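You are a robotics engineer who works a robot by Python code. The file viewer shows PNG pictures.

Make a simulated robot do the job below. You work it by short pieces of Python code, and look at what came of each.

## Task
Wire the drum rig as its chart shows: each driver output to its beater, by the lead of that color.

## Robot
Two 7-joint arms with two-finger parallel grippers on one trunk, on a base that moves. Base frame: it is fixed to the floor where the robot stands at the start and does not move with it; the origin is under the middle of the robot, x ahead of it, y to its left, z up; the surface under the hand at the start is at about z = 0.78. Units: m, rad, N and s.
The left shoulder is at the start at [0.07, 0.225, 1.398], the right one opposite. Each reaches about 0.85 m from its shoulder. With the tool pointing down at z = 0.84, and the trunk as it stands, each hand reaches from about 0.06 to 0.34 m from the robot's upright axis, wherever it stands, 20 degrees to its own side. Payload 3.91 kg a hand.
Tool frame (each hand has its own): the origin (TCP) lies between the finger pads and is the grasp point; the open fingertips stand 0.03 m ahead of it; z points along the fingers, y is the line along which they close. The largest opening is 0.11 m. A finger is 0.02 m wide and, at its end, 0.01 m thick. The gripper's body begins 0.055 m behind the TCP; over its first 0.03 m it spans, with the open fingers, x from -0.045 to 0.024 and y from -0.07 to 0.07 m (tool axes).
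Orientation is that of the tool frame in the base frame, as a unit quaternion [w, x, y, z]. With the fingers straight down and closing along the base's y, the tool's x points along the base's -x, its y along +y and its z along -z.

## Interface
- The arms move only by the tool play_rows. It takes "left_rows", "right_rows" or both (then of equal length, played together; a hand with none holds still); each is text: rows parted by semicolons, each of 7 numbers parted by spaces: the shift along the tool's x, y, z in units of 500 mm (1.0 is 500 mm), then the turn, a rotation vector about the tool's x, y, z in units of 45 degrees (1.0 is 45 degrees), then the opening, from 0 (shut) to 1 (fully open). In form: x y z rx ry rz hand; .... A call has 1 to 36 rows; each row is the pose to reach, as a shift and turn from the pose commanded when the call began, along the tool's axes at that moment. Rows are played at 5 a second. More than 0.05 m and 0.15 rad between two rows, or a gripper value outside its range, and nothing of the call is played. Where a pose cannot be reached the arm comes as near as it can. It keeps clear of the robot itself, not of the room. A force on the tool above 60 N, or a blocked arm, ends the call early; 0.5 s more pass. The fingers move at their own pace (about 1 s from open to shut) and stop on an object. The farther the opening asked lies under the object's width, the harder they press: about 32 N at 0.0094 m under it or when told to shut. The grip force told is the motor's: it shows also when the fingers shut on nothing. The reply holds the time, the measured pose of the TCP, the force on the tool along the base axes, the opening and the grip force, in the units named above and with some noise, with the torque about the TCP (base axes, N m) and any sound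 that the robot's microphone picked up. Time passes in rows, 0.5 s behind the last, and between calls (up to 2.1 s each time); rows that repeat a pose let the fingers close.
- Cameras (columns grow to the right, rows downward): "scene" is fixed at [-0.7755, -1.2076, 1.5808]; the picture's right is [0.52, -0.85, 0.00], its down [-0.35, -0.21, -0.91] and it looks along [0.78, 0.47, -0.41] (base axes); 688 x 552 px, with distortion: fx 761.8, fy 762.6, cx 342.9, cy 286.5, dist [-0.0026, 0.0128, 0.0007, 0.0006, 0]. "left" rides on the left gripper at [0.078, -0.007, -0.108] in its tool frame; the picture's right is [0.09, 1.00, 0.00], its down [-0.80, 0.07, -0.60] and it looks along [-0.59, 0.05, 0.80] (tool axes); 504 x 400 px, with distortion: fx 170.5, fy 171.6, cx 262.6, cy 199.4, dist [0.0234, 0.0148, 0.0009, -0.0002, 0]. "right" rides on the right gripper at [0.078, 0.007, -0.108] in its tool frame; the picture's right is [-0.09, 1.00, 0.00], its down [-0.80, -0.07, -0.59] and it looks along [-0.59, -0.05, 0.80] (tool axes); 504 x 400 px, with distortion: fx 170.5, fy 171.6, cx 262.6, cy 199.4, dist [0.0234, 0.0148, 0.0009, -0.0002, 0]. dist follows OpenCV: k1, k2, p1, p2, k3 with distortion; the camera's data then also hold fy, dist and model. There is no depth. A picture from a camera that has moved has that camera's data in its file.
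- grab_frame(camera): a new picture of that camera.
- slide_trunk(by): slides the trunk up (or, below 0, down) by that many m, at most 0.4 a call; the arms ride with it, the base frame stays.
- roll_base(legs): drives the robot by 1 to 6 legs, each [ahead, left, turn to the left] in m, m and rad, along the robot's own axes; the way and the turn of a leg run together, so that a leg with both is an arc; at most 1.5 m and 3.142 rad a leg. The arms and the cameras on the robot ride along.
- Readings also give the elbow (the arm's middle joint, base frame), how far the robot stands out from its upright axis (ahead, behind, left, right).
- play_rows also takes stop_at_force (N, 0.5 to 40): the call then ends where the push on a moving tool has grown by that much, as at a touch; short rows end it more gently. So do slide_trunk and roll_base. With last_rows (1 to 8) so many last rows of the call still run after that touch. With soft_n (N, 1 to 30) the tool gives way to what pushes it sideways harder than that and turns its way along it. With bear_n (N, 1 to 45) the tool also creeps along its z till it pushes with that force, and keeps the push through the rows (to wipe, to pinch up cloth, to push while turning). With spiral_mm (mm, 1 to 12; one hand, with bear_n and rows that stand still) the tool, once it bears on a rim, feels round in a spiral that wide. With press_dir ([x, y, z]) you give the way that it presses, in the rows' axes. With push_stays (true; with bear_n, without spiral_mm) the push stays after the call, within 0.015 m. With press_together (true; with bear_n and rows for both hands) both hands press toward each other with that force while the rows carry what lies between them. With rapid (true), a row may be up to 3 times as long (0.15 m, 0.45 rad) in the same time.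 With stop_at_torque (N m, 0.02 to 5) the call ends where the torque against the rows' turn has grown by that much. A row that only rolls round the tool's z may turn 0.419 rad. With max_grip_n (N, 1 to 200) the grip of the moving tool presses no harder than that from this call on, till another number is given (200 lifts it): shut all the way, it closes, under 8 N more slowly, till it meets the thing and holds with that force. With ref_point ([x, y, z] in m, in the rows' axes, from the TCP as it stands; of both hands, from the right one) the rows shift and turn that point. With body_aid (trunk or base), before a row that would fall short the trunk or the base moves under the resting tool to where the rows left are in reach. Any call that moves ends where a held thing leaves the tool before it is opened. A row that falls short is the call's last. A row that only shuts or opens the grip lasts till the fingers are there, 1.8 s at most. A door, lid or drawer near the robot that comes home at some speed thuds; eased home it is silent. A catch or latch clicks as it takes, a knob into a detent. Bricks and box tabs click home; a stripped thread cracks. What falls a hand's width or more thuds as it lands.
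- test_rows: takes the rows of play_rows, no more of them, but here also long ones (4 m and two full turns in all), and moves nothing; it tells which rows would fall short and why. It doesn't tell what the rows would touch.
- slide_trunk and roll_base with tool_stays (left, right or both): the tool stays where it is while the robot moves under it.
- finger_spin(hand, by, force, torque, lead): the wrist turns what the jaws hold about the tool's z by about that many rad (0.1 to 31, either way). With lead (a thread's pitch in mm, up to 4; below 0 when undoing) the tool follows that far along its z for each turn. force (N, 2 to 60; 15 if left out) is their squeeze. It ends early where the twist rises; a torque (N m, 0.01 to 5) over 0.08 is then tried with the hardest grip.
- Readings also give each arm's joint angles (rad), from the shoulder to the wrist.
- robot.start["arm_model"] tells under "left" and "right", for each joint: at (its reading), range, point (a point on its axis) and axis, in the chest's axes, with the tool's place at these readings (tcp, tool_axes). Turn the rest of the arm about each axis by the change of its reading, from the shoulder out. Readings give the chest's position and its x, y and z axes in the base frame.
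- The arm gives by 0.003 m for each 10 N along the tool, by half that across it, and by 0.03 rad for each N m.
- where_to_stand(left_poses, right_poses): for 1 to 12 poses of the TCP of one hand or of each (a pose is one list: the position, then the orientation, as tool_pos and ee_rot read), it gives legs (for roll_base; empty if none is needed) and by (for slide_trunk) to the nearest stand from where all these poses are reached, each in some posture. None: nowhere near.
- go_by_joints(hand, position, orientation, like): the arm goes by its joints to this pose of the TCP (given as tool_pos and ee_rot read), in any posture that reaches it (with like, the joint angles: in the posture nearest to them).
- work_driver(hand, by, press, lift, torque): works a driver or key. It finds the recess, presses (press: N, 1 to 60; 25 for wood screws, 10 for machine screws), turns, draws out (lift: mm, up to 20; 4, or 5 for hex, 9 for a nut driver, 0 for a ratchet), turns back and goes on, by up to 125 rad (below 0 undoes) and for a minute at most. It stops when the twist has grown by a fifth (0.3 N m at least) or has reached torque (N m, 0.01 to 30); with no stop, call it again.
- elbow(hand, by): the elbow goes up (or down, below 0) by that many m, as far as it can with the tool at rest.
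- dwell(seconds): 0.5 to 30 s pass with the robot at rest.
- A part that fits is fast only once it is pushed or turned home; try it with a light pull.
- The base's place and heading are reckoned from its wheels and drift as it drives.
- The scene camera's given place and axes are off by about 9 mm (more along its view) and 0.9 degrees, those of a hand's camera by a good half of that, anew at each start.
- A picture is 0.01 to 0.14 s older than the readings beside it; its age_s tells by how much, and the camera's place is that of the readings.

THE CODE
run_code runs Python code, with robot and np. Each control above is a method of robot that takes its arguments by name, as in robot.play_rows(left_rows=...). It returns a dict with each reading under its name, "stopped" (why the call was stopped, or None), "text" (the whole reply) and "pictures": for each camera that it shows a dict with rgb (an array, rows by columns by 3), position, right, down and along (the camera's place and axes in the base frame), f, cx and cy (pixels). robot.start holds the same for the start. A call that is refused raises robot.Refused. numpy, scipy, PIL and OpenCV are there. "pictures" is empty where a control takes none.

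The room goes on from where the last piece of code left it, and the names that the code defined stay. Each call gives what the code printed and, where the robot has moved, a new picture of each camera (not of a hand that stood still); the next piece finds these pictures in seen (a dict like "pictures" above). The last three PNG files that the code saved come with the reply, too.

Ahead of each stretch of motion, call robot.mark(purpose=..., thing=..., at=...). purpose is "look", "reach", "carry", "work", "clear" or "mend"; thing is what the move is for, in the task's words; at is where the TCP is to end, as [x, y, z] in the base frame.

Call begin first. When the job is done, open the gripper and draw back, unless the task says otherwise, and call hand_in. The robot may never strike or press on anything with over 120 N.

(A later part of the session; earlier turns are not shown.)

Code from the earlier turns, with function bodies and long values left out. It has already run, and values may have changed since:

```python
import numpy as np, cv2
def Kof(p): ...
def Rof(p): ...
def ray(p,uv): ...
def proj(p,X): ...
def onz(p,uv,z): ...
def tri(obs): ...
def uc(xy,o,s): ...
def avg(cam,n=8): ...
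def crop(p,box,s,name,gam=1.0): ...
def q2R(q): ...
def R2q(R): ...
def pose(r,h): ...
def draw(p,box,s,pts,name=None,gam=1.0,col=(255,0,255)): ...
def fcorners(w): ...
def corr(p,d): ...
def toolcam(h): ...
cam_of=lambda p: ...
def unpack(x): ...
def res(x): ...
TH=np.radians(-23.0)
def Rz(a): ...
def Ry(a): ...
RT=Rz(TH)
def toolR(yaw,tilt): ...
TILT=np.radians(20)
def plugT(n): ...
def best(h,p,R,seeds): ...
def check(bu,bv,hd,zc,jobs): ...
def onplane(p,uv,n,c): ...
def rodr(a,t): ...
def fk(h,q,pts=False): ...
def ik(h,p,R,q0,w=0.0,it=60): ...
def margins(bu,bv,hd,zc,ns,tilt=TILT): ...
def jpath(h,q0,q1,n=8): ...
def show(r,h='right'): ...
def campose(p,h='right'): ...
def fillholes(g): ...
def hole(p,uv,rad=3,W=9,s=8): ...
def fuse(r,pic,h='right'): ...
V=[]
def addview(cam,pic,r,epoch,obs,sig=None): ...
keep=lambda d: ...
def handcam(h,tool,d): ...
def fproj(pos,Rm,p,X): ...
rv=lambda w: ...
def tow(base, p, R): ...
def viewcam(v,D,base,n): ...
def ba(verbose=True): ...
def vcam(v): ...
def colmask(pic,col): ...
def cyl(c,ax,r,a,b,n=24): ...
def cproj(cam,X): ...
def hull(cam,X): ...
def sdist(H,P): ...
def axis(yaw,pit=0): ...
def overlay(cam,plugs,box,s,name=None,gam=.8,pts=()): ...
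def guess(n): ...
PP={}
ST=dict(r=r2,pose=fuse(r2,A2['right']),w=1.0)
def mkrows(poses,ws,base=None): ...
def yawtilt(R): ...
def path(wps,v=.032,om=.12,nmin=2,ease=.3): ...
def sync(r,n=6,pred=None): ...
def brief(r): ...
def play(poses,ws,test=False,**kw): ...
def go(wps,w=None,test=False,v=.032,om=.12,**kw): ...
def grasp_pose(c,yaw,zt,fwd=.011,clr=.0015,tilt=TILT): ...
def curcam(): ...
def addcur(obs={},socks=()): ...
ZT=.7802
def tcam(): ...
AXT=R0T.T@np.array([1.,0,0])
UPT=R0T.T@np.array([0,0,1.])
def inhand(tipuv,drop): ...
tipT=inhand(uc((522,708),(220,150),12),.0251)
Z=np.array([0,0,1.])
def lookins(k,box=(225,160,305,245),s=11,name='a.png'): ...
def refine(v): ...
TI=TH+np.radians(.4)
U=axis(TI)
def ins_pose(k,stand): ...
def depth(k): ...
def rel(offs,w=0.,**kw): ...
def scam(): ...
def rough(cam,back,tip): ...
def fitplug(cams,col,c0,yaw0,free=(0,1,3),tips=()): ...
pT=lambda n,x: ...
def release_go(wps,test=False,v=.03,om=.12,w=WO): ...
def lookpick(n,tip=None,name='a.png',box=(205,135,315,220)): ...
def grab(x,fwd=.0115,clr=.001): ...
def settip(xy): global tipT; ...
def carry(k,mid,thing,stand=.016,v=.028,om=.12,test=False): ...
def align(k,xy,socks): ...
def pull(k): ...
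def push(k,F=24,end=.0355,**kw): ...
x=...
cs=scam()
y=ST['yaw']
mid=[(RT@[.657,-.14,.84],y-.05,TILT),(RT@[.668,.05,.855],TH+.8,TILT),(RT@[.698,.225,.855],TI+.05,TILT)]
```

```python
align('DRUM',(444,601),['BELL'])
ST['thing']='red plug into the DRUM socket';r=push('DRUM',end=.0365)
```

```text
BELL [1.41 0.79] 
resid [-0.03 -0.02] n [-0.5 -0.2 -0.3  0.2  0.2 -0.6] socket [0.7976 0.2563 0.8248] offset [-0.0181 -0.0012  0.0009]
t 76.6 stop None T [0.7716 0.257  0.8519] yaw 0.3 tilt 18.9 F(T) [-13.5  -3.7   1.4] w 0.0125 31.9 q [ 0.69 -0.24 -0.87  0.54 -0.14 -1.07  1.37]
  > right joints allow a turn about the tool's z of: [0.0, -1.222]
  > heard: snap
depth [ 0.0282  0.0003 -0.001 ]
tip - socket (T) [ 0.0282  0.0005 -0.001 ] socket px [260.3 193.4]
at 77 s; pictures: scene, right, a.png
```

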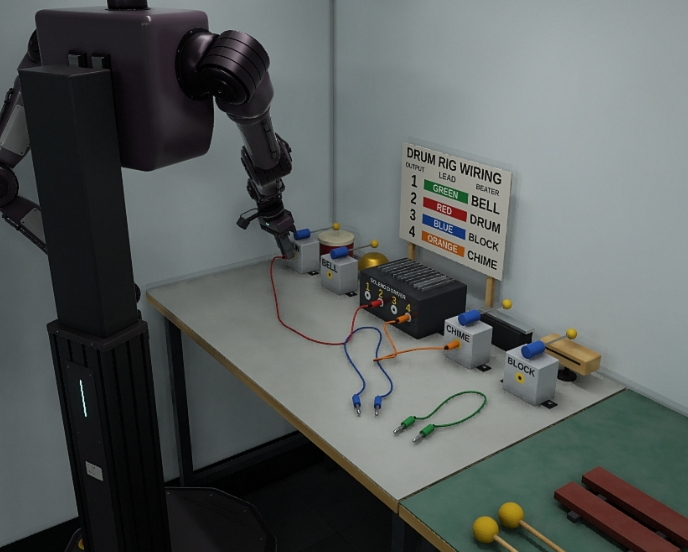

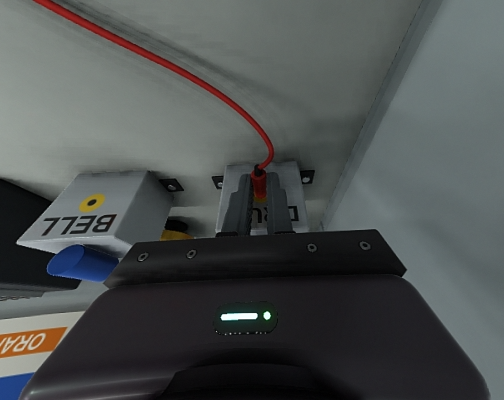

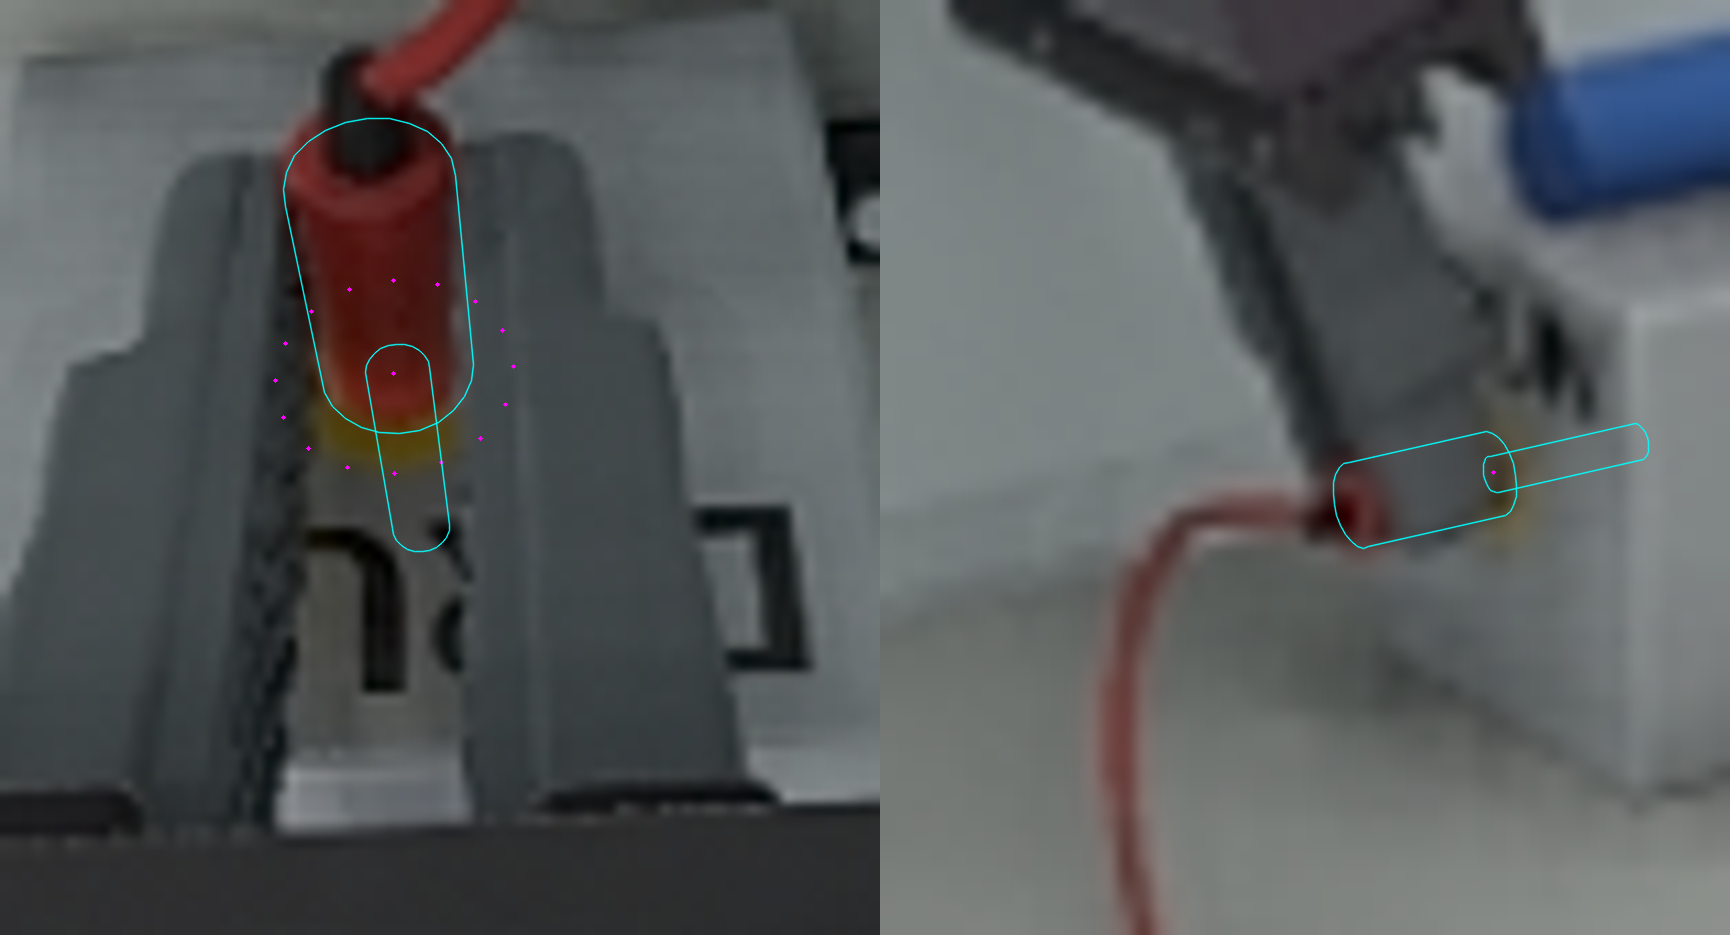

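```python
ok=pull('DRUM')
cs=scam();crop(cs,(310,295,500,450),7,'b.png',.8)
for n,bk,tp in(('b1',(356,397),(359.5,415.5)),('b2',(378.3,398),(376.5,415))):
    c,yaw=rough(cs,bk,tp);PP[n]=fitplug([cs],'b',c,yaw);pT(n,PP[n])
overlay(cs,[(PP[n][:3],axis(PP[n][3])) for n in('b1','b2')],(340,380,400,430),18,'a.png');
```

```text
t 77.5 stop None T [0.7719 0.2568 0.8515] yaw 0.2 tilt 20.1 F(T) [ 6.5  0.1 -0.3] w 0.0121 31.9 q [ 0.66 -0.2  -0.91  0.62 -0.12 -1.09  1.38]
  > right joints allow a turn about the tool's z of: [0.0, -1.92]
pull 6.5 N, depth 0.0282 -> 0.0291
b1 [ 0.5294 -0.3931  0.7872] yaw -123.3 tip [ 0.5069 -0.4273  0.7872]
b2 [ 0.5612 -0.4213  0.7872] yaw -135.9 tip [ 0.5318 -0.4498  0.7872]
at 77 s; pictures: scene, b.png, a.png
```

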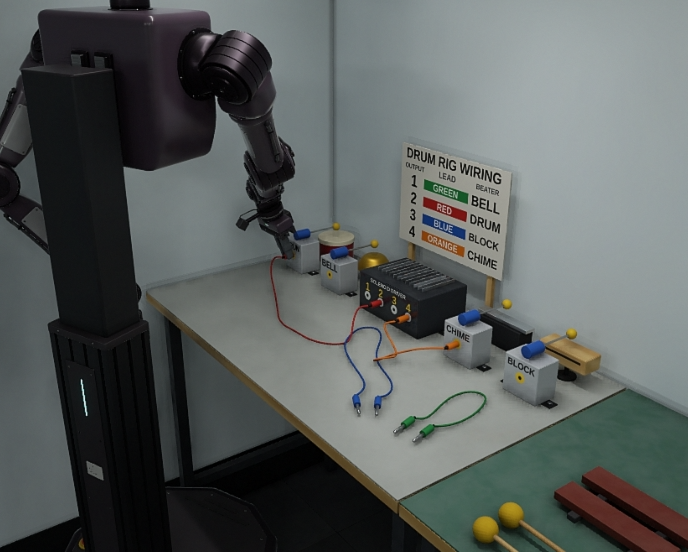

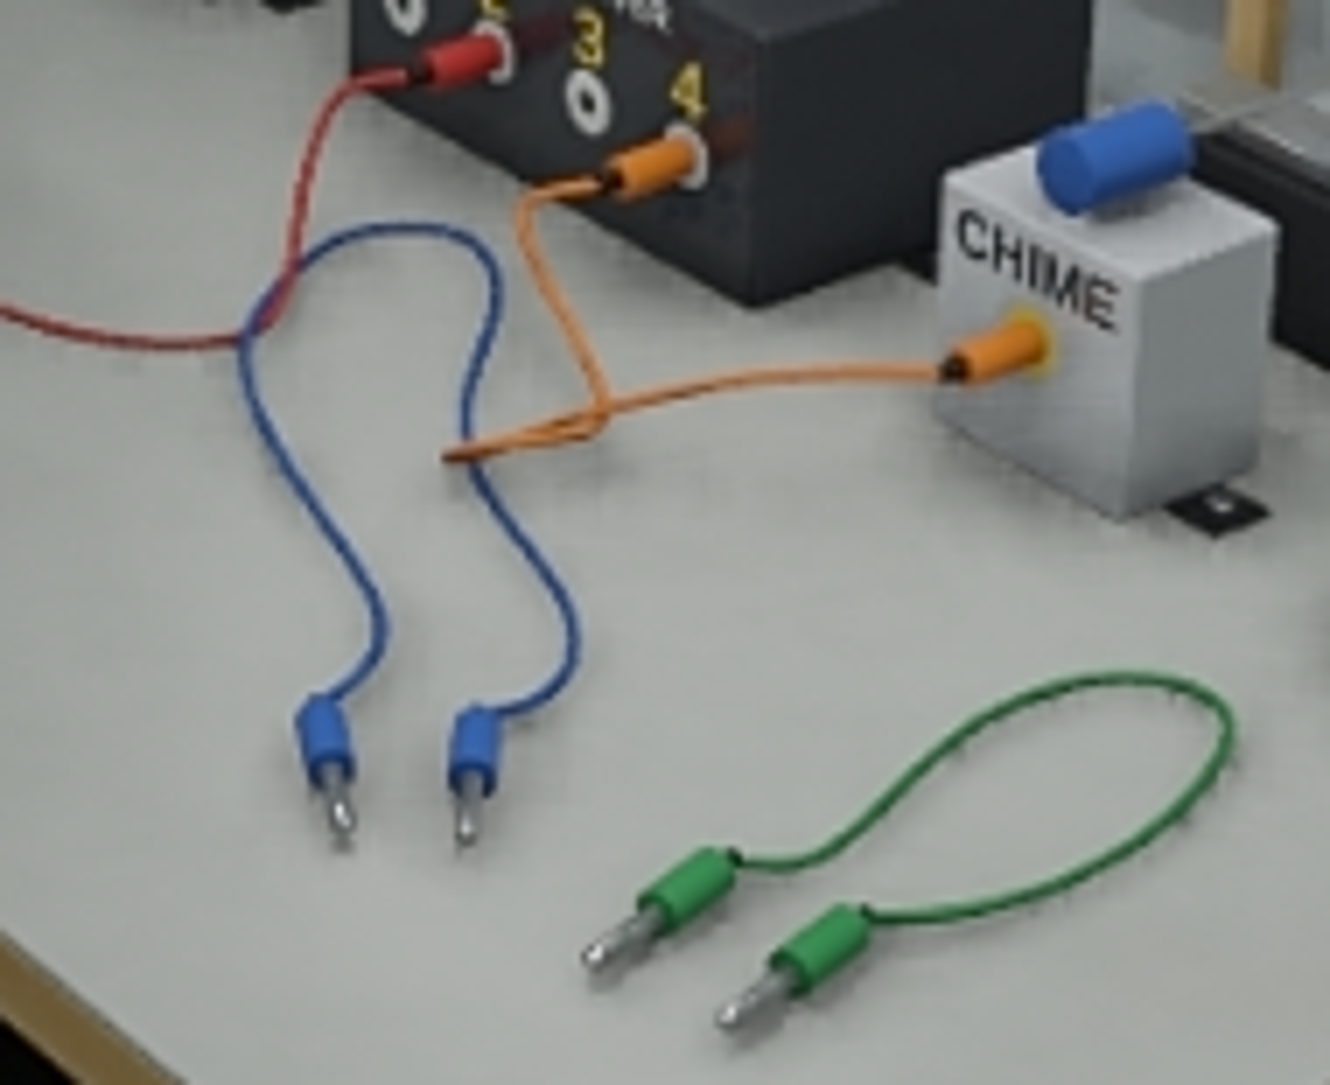

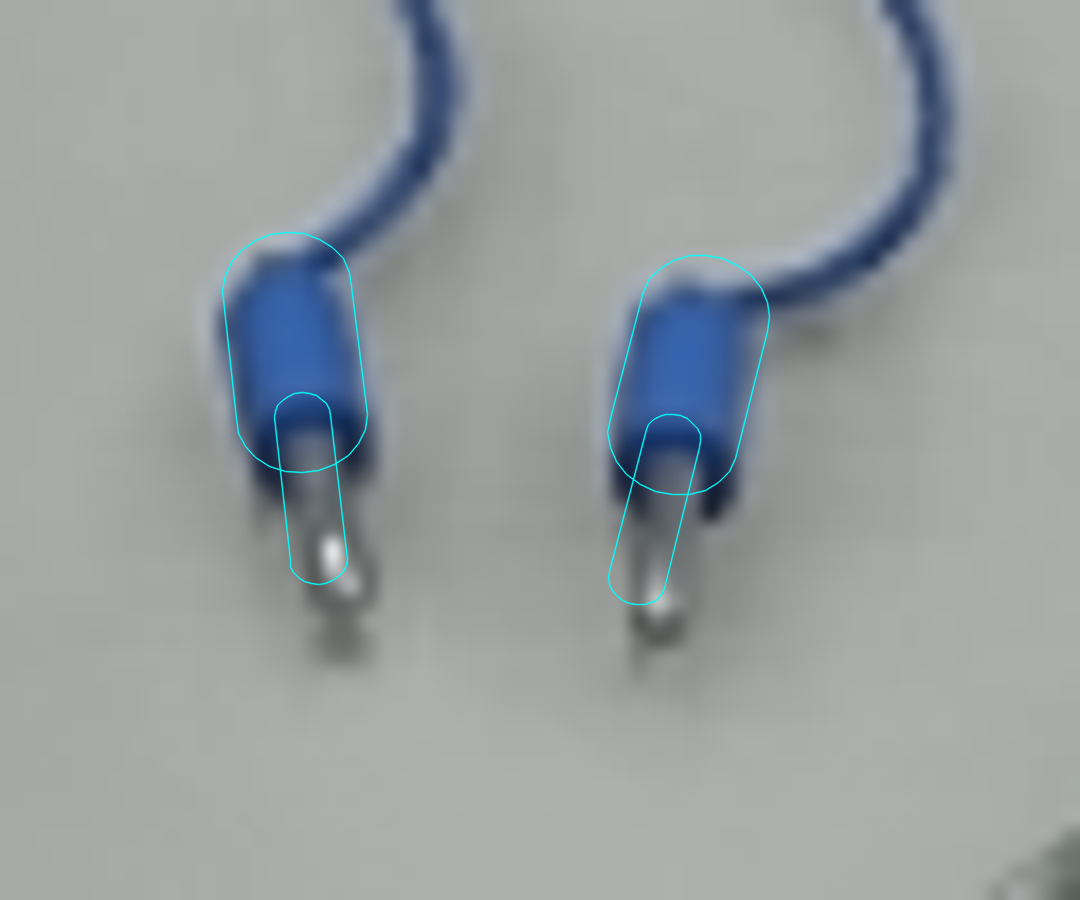

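```python
for n,tp in(('b1',(342,588)),('b2',(657,618))):
    PP[n]=fitplug([cs],'b',PP[n][:3],PP[n][3],tips=[(cs,uc(tp,(340,380),18))]*4);pT(n,PP[n])
c,yaw=PP['b1'][:3],PP['b1'][3];pg=grasp_pose(c,yaw,ZT,clr=.001)
wps=[(RT@[.69,.19,.895],TH,TILT),(RT@[.60,-.12,.91],TH-.9,TILT),(pg+Z*.06+RT@[.005,.03,0],yaw+.12,TILT),(pg+Z*.018,yaw,TILT)]
release_go(wps,test=True,v=.036,om=.13)
```

```text
b1 [ 0.5266 -0.3973  0.7872] yaw -120.3 tip [ 0.506  -0.4327  0.7872]
b2 [ 0.5568 -0.4257  0.7872] yaw -131.9 tip [ 0.5294 -0.4562  0.7872]
28 every row is in reach
at 77 s; pictures: scene
```

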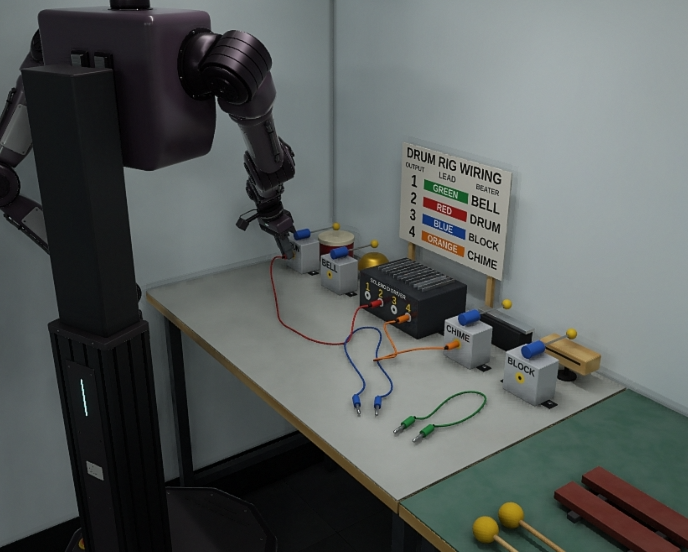

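```python
robot.mark(purpose='reach',thing='blue lead, first plug',at=pg.tolist())
r=release_go(wps,v=.036,om=.13,w=.028/.11);x=lookpick('b1')
```

```text
t 84.4 stop None T [ 0.5316 -0.3893  0.8326] yaw -119.8 tilt 20.2 F(T) [-0.3  0.4 -0.2] w 0.0283 0.1 q [-0.63 -0.12  0.59  1.81  0.33 -1.32  1.61]
  > right joints allow a turn about the tool's z of: [0.349, -6.283]
b1 before [ 0.5266 -0.3973  0.7872] yaw -120.3 tip [ 0.506  -0.4327  0.7872]
b1 now [ 0.5251 -0.3999  0.7872] yaw -119.5 tip [ 0.5049 -0.4356  0.7872]
at 84 s; pictures: scene, right, a.png
```

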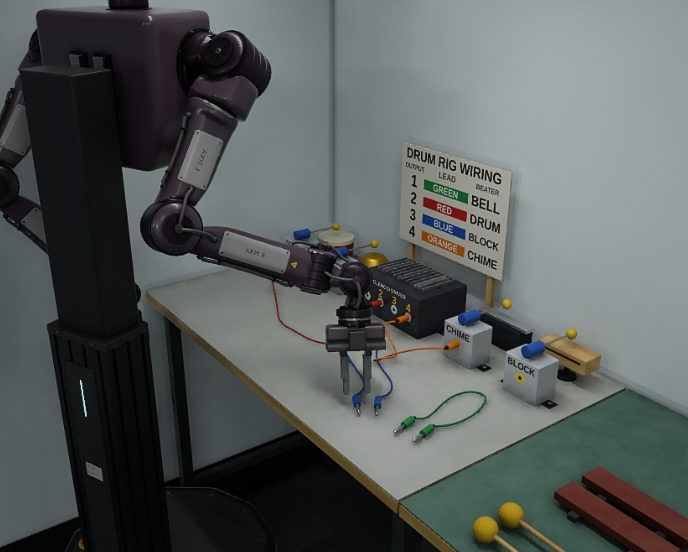

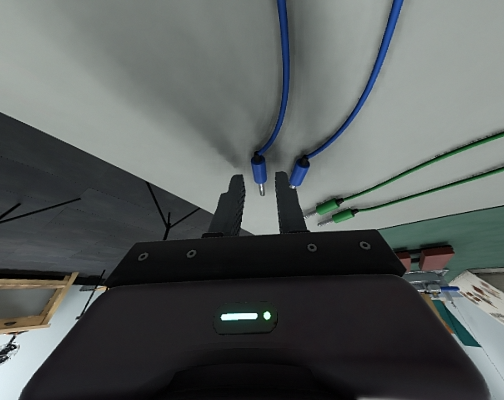

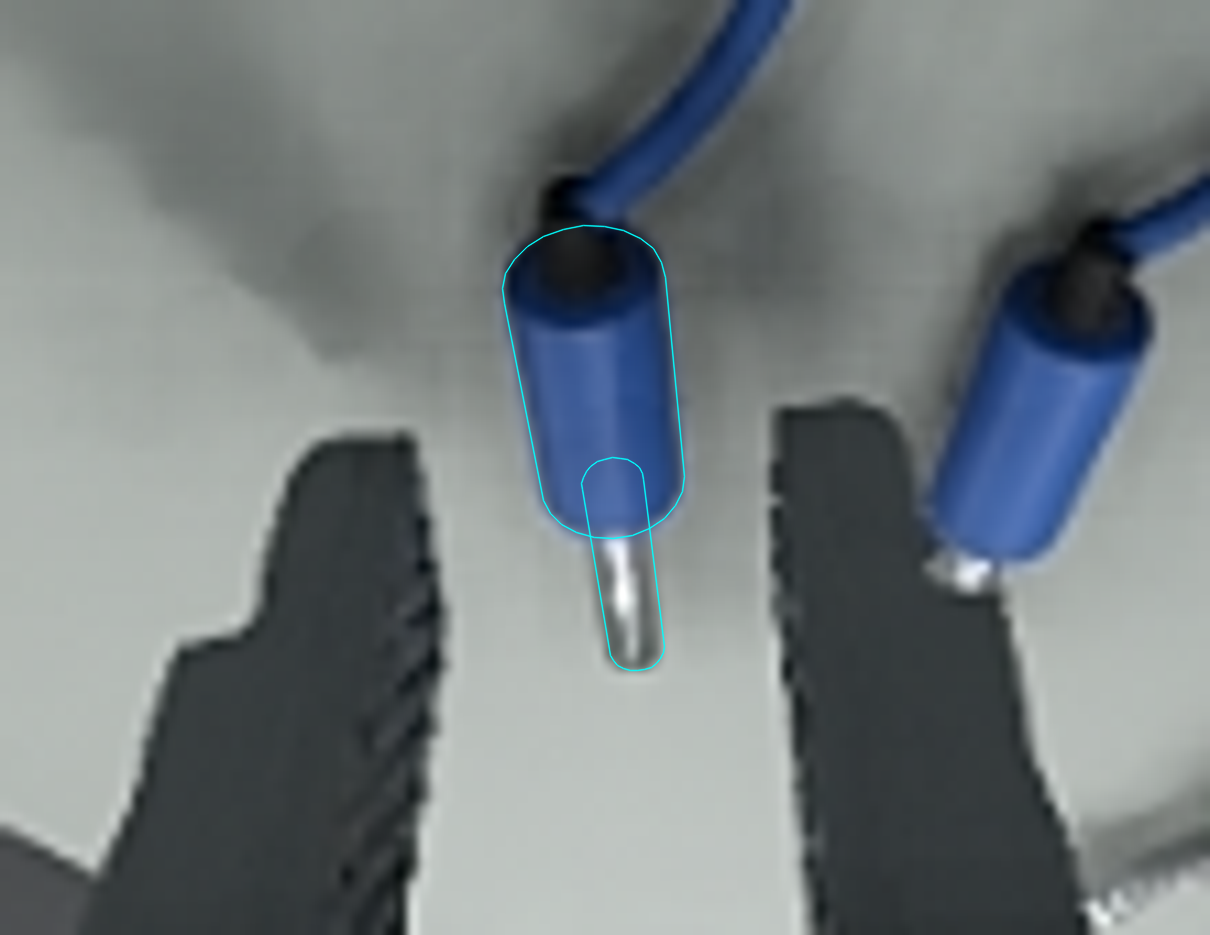

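```python
print(ST['r']['right_tool_pos'],campose(ST['pic'])[0])
r=grab(x,fwd=.012)
```

```text
[0.3371, -0.5662, 0.8325] [ 0.3382 -0.565   0.8334]
t 86.2 stop None T [ 0.5328 -0.3893  0.8116] yaw -120.0 tilt 19.7 F(T) [ 1.1 -0.7  2. ] w 0.0124 32.6 q [-0.6  -0.13  0.61  1.73  0.31 -1.26  1.6 ]
  > right joints allow a turn about the tool's z of: [0.175, -6.283]
aim z 0.8128109800568339 read 0.8114 fused 0.8115558783430905
at 86 s; pictures: scene, right, a.png
```

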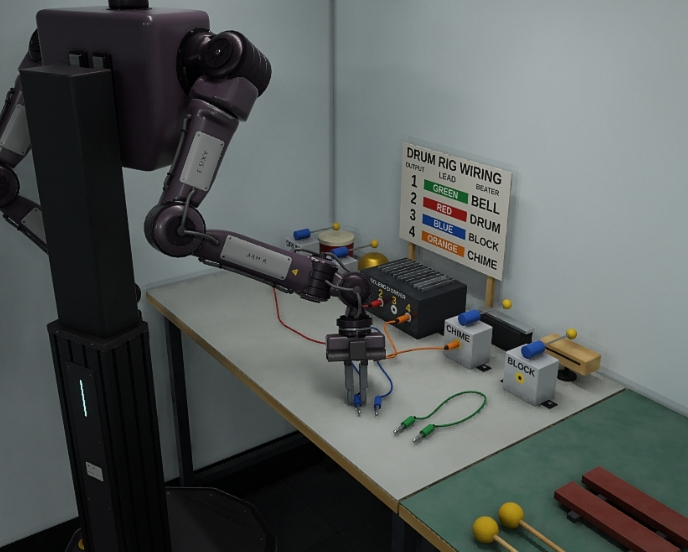

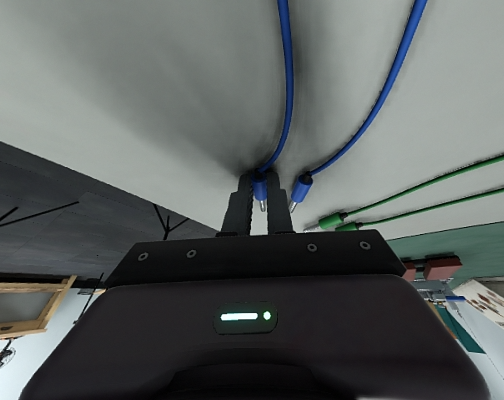

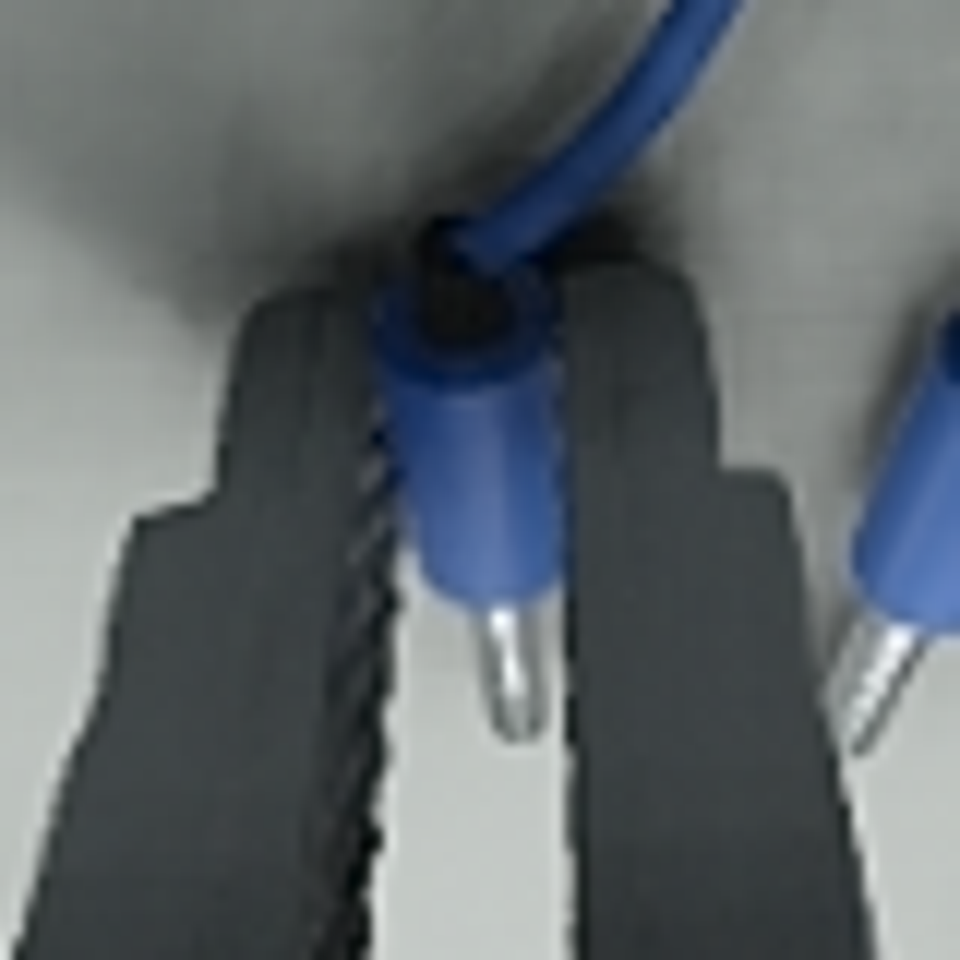

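```python
ST['zg']=.8117;settip((520,741));y=ST['yaw']
mid=[(RT@[.535,-.38,.855],y+.08,TILT),(RT@[.575,-.25,.89],TH-1.1,TILT),(RT@[.685,-.18,.868],TI-.1,TILT)]
carry('s3',mid,'',test=True)
r=carry('s3',mid,'blue lead to output 3')
```

```text
tip in hand [ 0.0579 -0.0005 -0.0254]
23 rows every row is in reach
t 91.3 stop None T [ 0.7217 -0.1774  0.8501] yaw 0.7 tilt 20.2 F(T) [ 0.7  0.2 -0.7] w 0.0123 31.9 q [-0.48  0.51 -0.01  1.8  -0.37 -0.94  1.04]
  > right joints allow a turn about the tool's z of: [1.745, -5.061]
tip - socket (T) [-0.0183  0.0012 -0.0002] socket px [262.7 217.5]
at 91 s; pictures: scene, right, a.png
```

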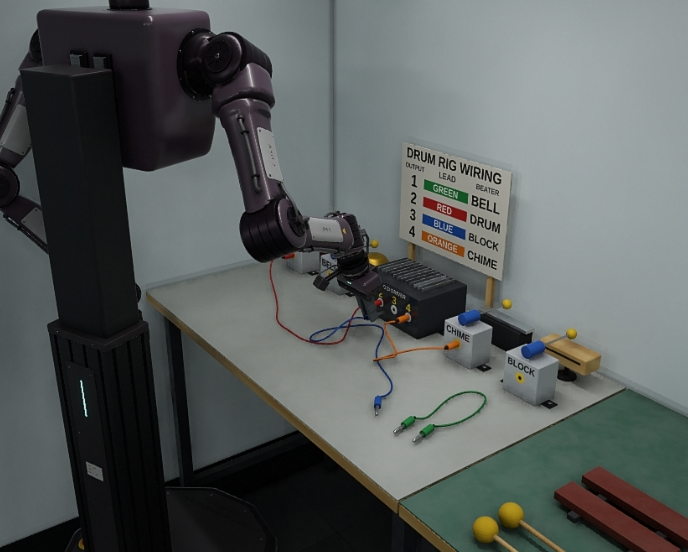

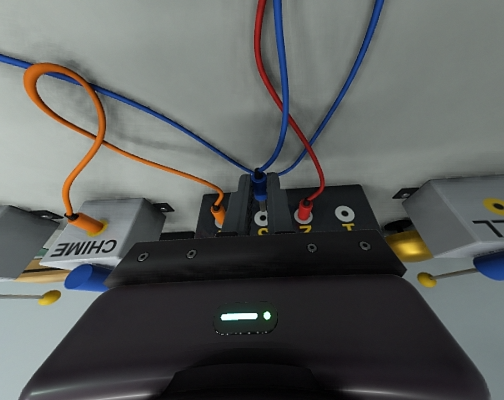

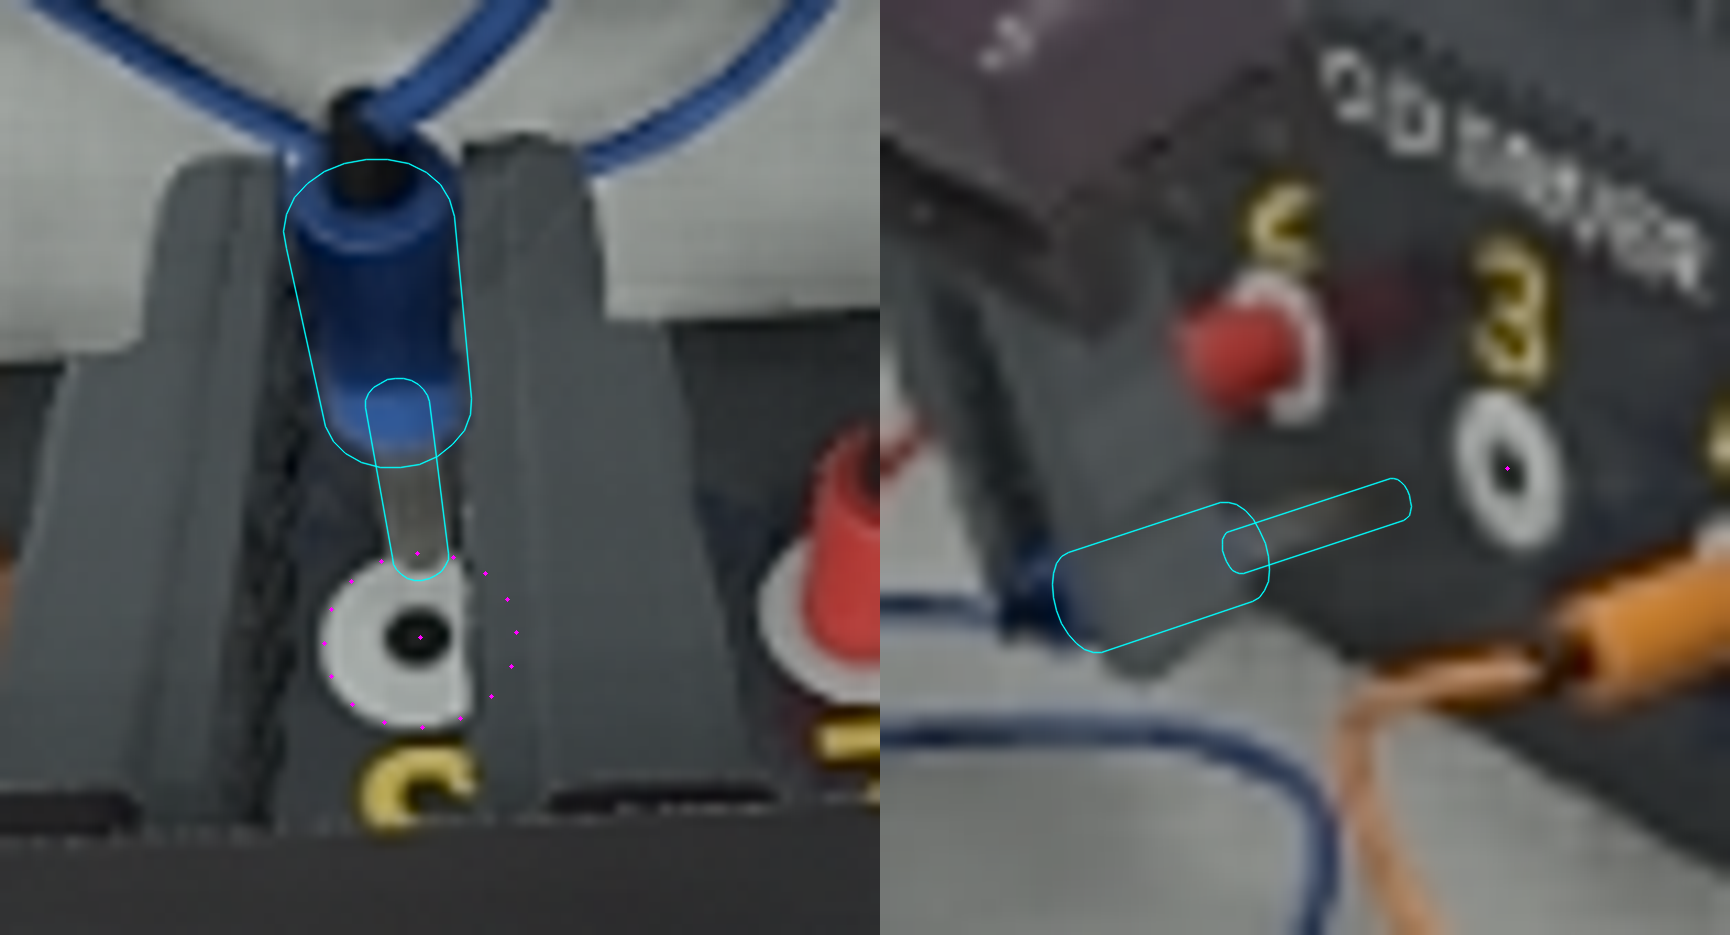

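```python
tipT=tipT-AXT*.0015+UPT*.0003
align('s3',(417,637),['s1'])
ST['thing']='blue plug into output 3';r=push('s3')
```

```text
s1 [ 0.04 -0.05] 
resid [ 0.11 -0.01] n [ 0.2  0.  -0.1 -0.   0.  -0.1] socket [ 0.7979 -0.1785  0.825 ] offset [-0.0195  0.0015  0.0001]
t 95.0 stop None T [ 0.7725 -0.179   0.85  ] yaw 0.4 tilt 19.1 F(T) [-10.5  -0.9   1. ] w 0.0123 31.8 q [-0.29  0.46  0.03  1.65 -0.5  -0.98  1.03]
  > right joints allow a turn about the tool's z of: [2.094, -5.236]
  > heard: snap
depth [ 0.0306 -0.0011 -0.001 ]
tip - socket (T) [ 0.0306 -0.0009 -0.001 ] socket px [261.3 194.6]
at 95 s; pictures: scene, right, a.png
```

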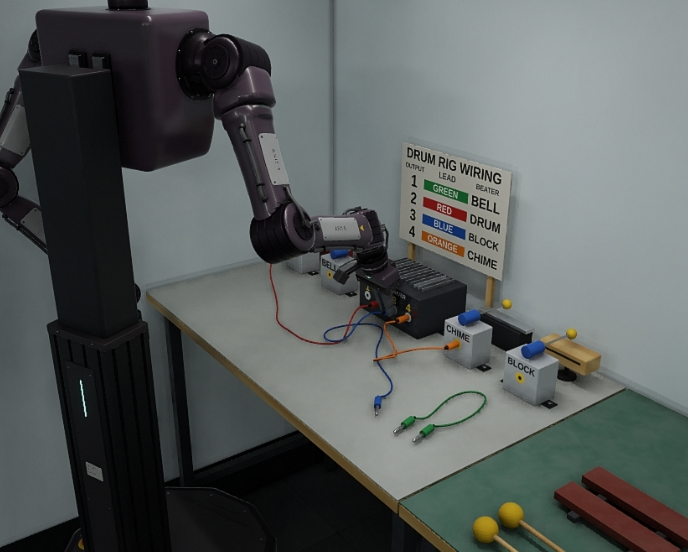

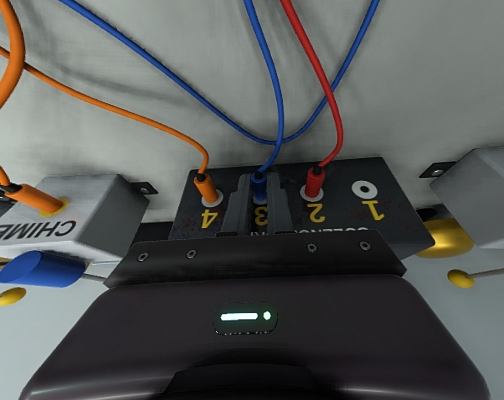

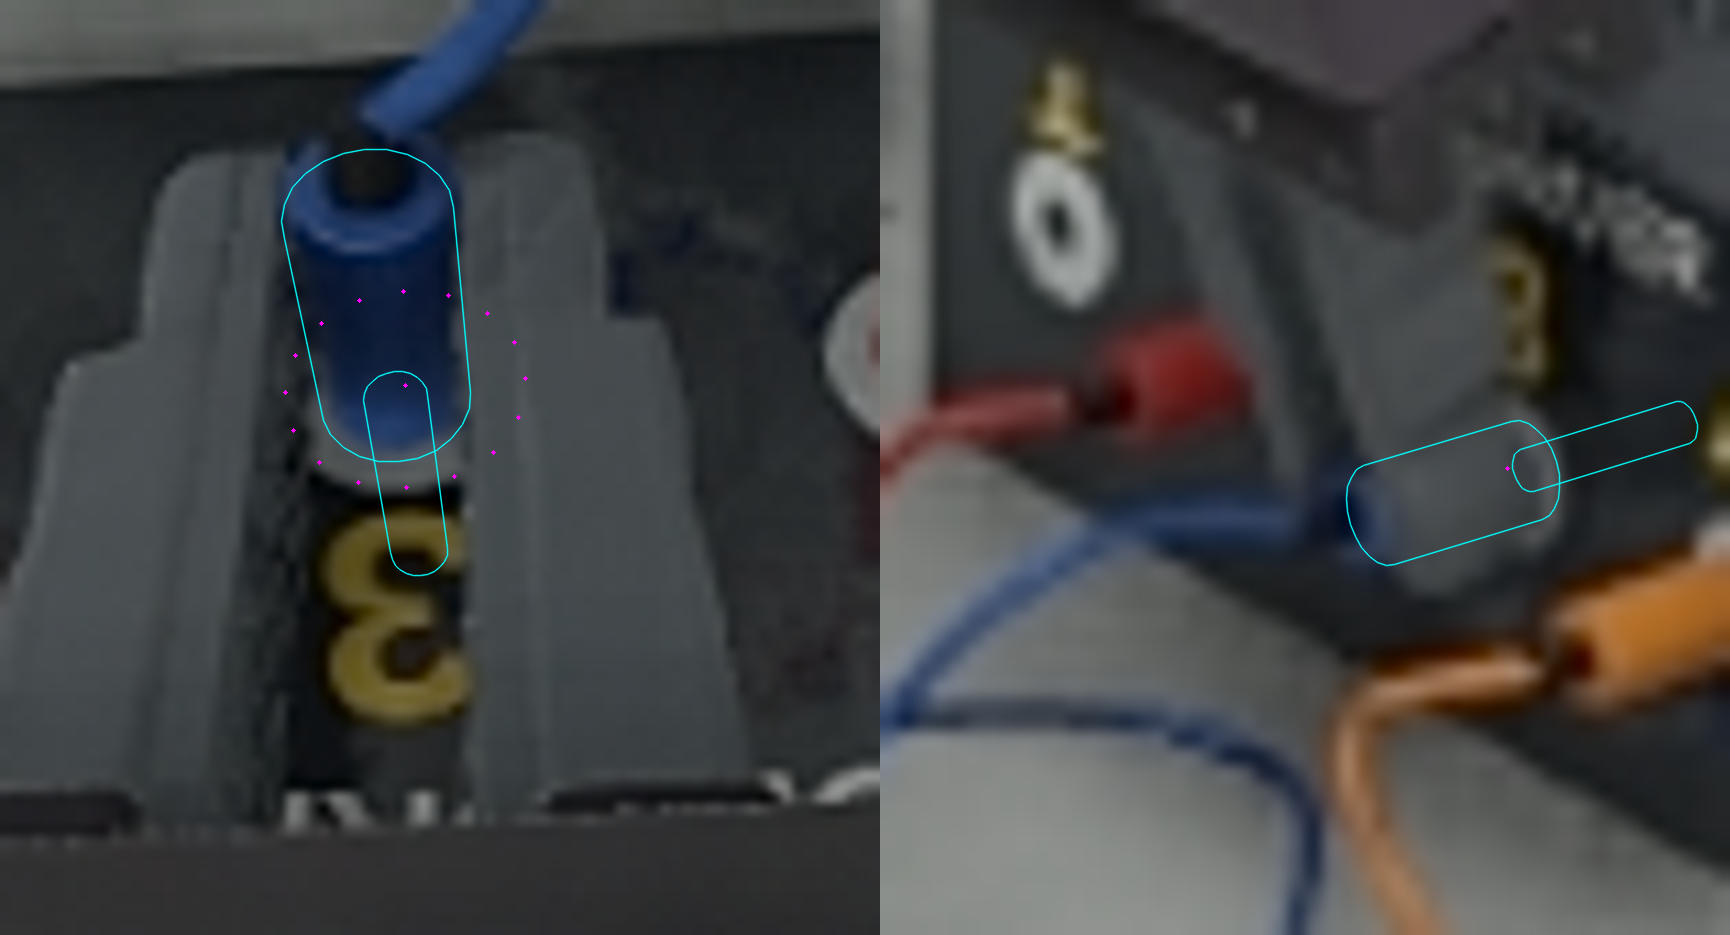

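```python
ok=pull('s3')
cs=scam();cprev=vcam(V[-1])
X,e=tri([(cs,np.array([374.,360.])),(cprev,np.array([45.,66.]))]);print('orange loop',RT.T@X,e)
PP['b2']=fitplug([cs],'b',PP['b2'][:3],PP['b2'][3],tips=[(cs,uc((657,618),(340,380),18))]*4);pT('b2',PP['b2'])
overlay(cs,[(PP['b2'][:3],axis(PP['b2'][3]))],(310,295,500,450),7,'a.png');
```

```text
t 95.7 stop None T [ 0.7722 -0.1793  0.8496] yaw 0.2 tilt 19.8 F(T) [ 7.9  0.8 -5.5] w 0.0123 31.7 q [-0.32  0.48  0.02  1.67 -0.48 -0.97  1.05]
  > right joints allow a turn about the tool's z of: [1.92, -5.236]
pull 7.9 N, depth 0.0306 -> 0.0306
orange loop [ 0.6484 -0.298   0.7926] [array([ 0.1, -0.1]), array([-0.2, -0.6])]
b2 [ 0.5568 -0.4258  0.7872] yaw -132.0 tip [ 0.5294 -0.4562  0.7872]
at 96 s; pictures: scene, a.png
```

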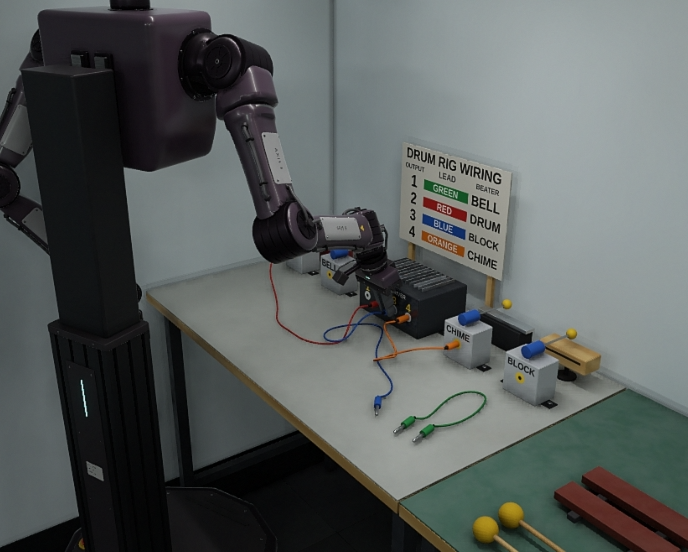

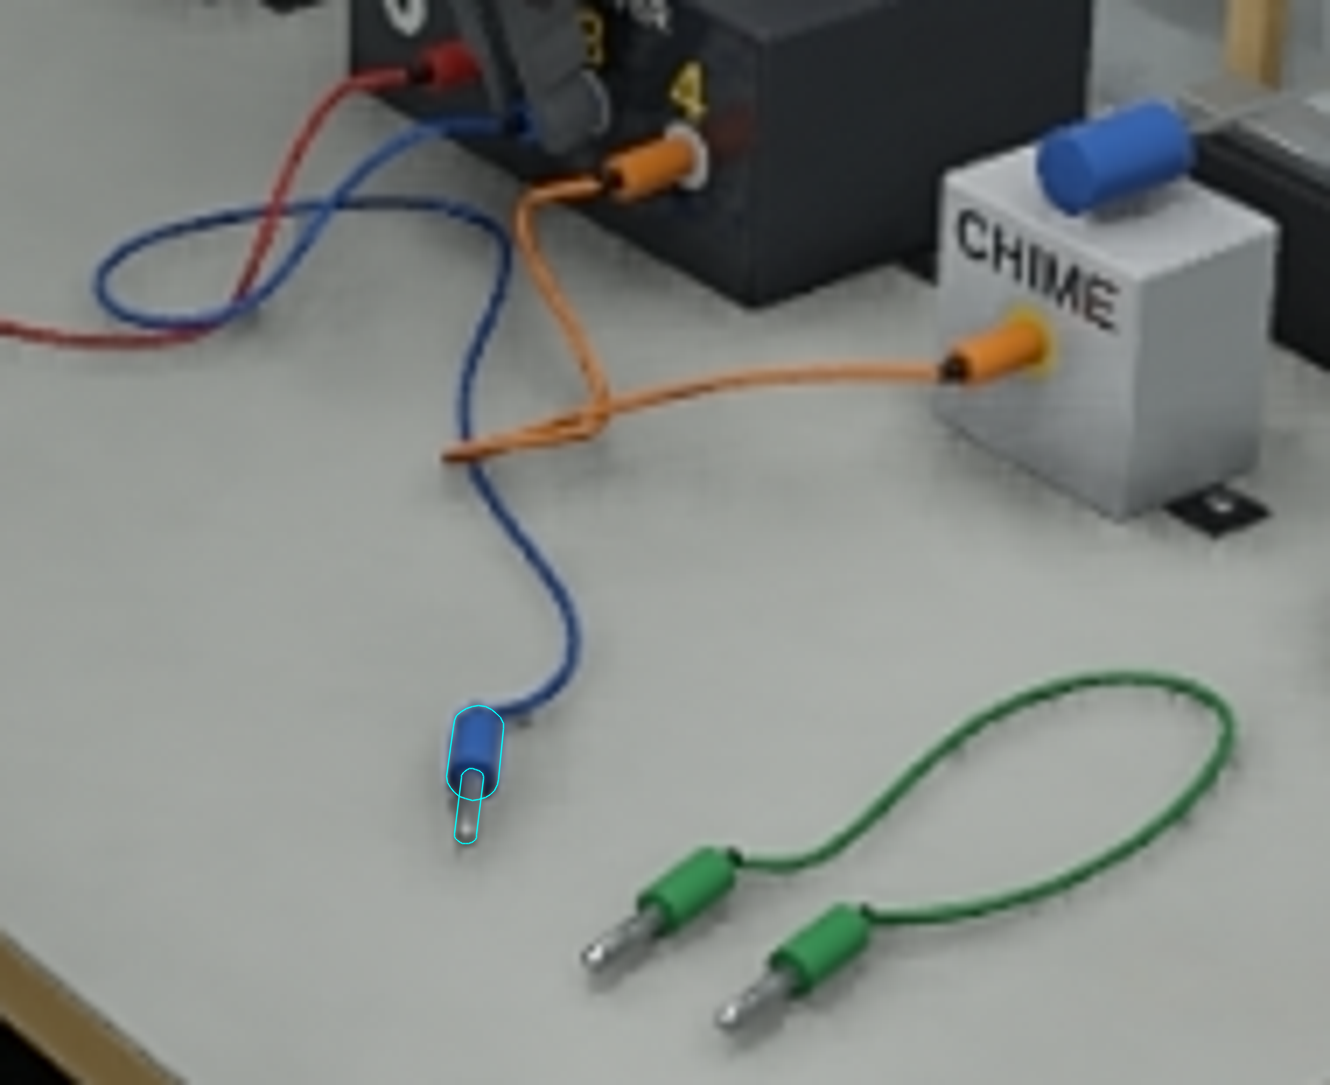

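```python
def pull(k):
    F=np.array(ST['r']['right_wrist_force'])@U;d=float(np.clip(-F,0,20))*.0006+.003;d0=depth(k)[0]
    r=rel([(-d*s,0,0) for s in(.45,.85,1)]);F=np.array(r['right_wrist_force'])@U;print('pull',round(F,1),'N, depth',d0,'->',depth(k)[0]);return F>2 and depth(k)[0]>.025
c,yaw=PP['b2'][:3],PP['b2'][3];pg=grasp_pose(c,yaw,ZT,clr=.001)
wps=[(RT@[.70,-.21,.895],TH-.35,TILT),(pg+Z*.06+RT@[.015,.03,0],yaw+.25,TILT),(pg+Z*.017,yaw,TILT)]
release_go(wps,test=True,om=.135)
robot.mark(purpose='reach',thing='blue lead, second plug',at=pg.tolist())
r=release_go(wps,om=.135);x=lookpick('b2')
```

```text
24 every row is in reach
t 101.3 stop None T [ 0.5626 -0.417   0.8276] yaw -131.9 tilt 20.1 F(T) [ 0.2 -1.   0. ] w 0.0297 0.1 q [-0.48 -0.05  0.7   1.67  0.32 -1.42  1.71]
  > right joints allow a turn about the tool's z of: [2.443, -6.283]
b2 before [ 0.5568 -0.4258  0.7872] yaw -132.0 tip [ 0.5294 -0.4562  0.7872]
b2 now [ 0.5571 -0.4262  0.7872] yaw -131.6 tip [ 0.5298 -0.4569  0.7872]
at 101 s; pictures: scene, right, a.png
```

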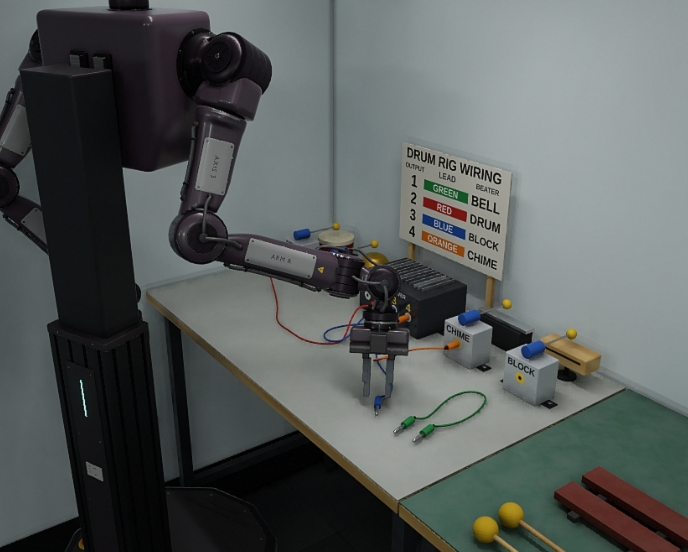

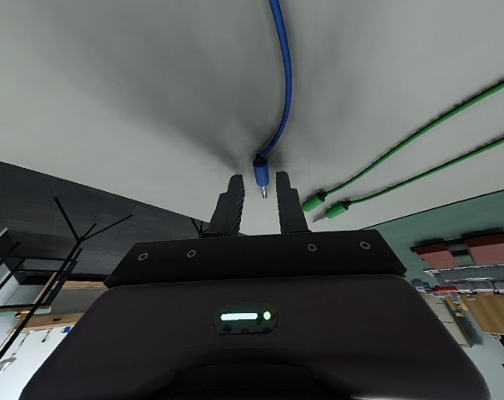

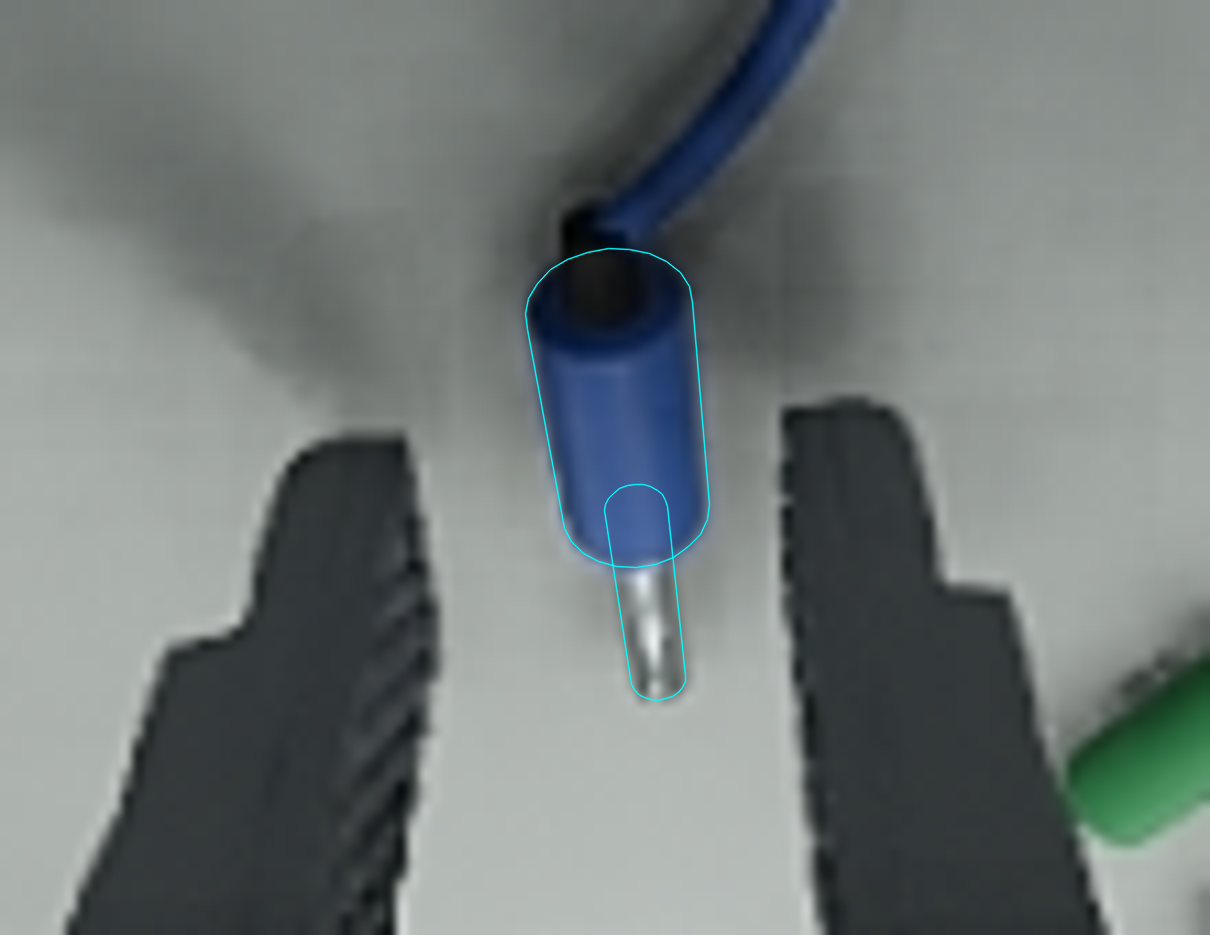

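```python
r=grab(x)
```

```text
t 102.9 stop None T [ 0.5659 -0.4171  0.8153] yaw -131.6 tilt 19.7 F(T) [-0.6  0.2  0.5] w 0.0123 32.1 q [-0.46 -0.04  0.7   1.62  0.26 -1.38  1.76]
  > right joints allow a turn about the tool's z of: [2.269, -6.283]
aim z 0.8128109800568339 read 0.8152 fused 0.8152889529419097
at 103 s; pictures: scene, right, a.png
```

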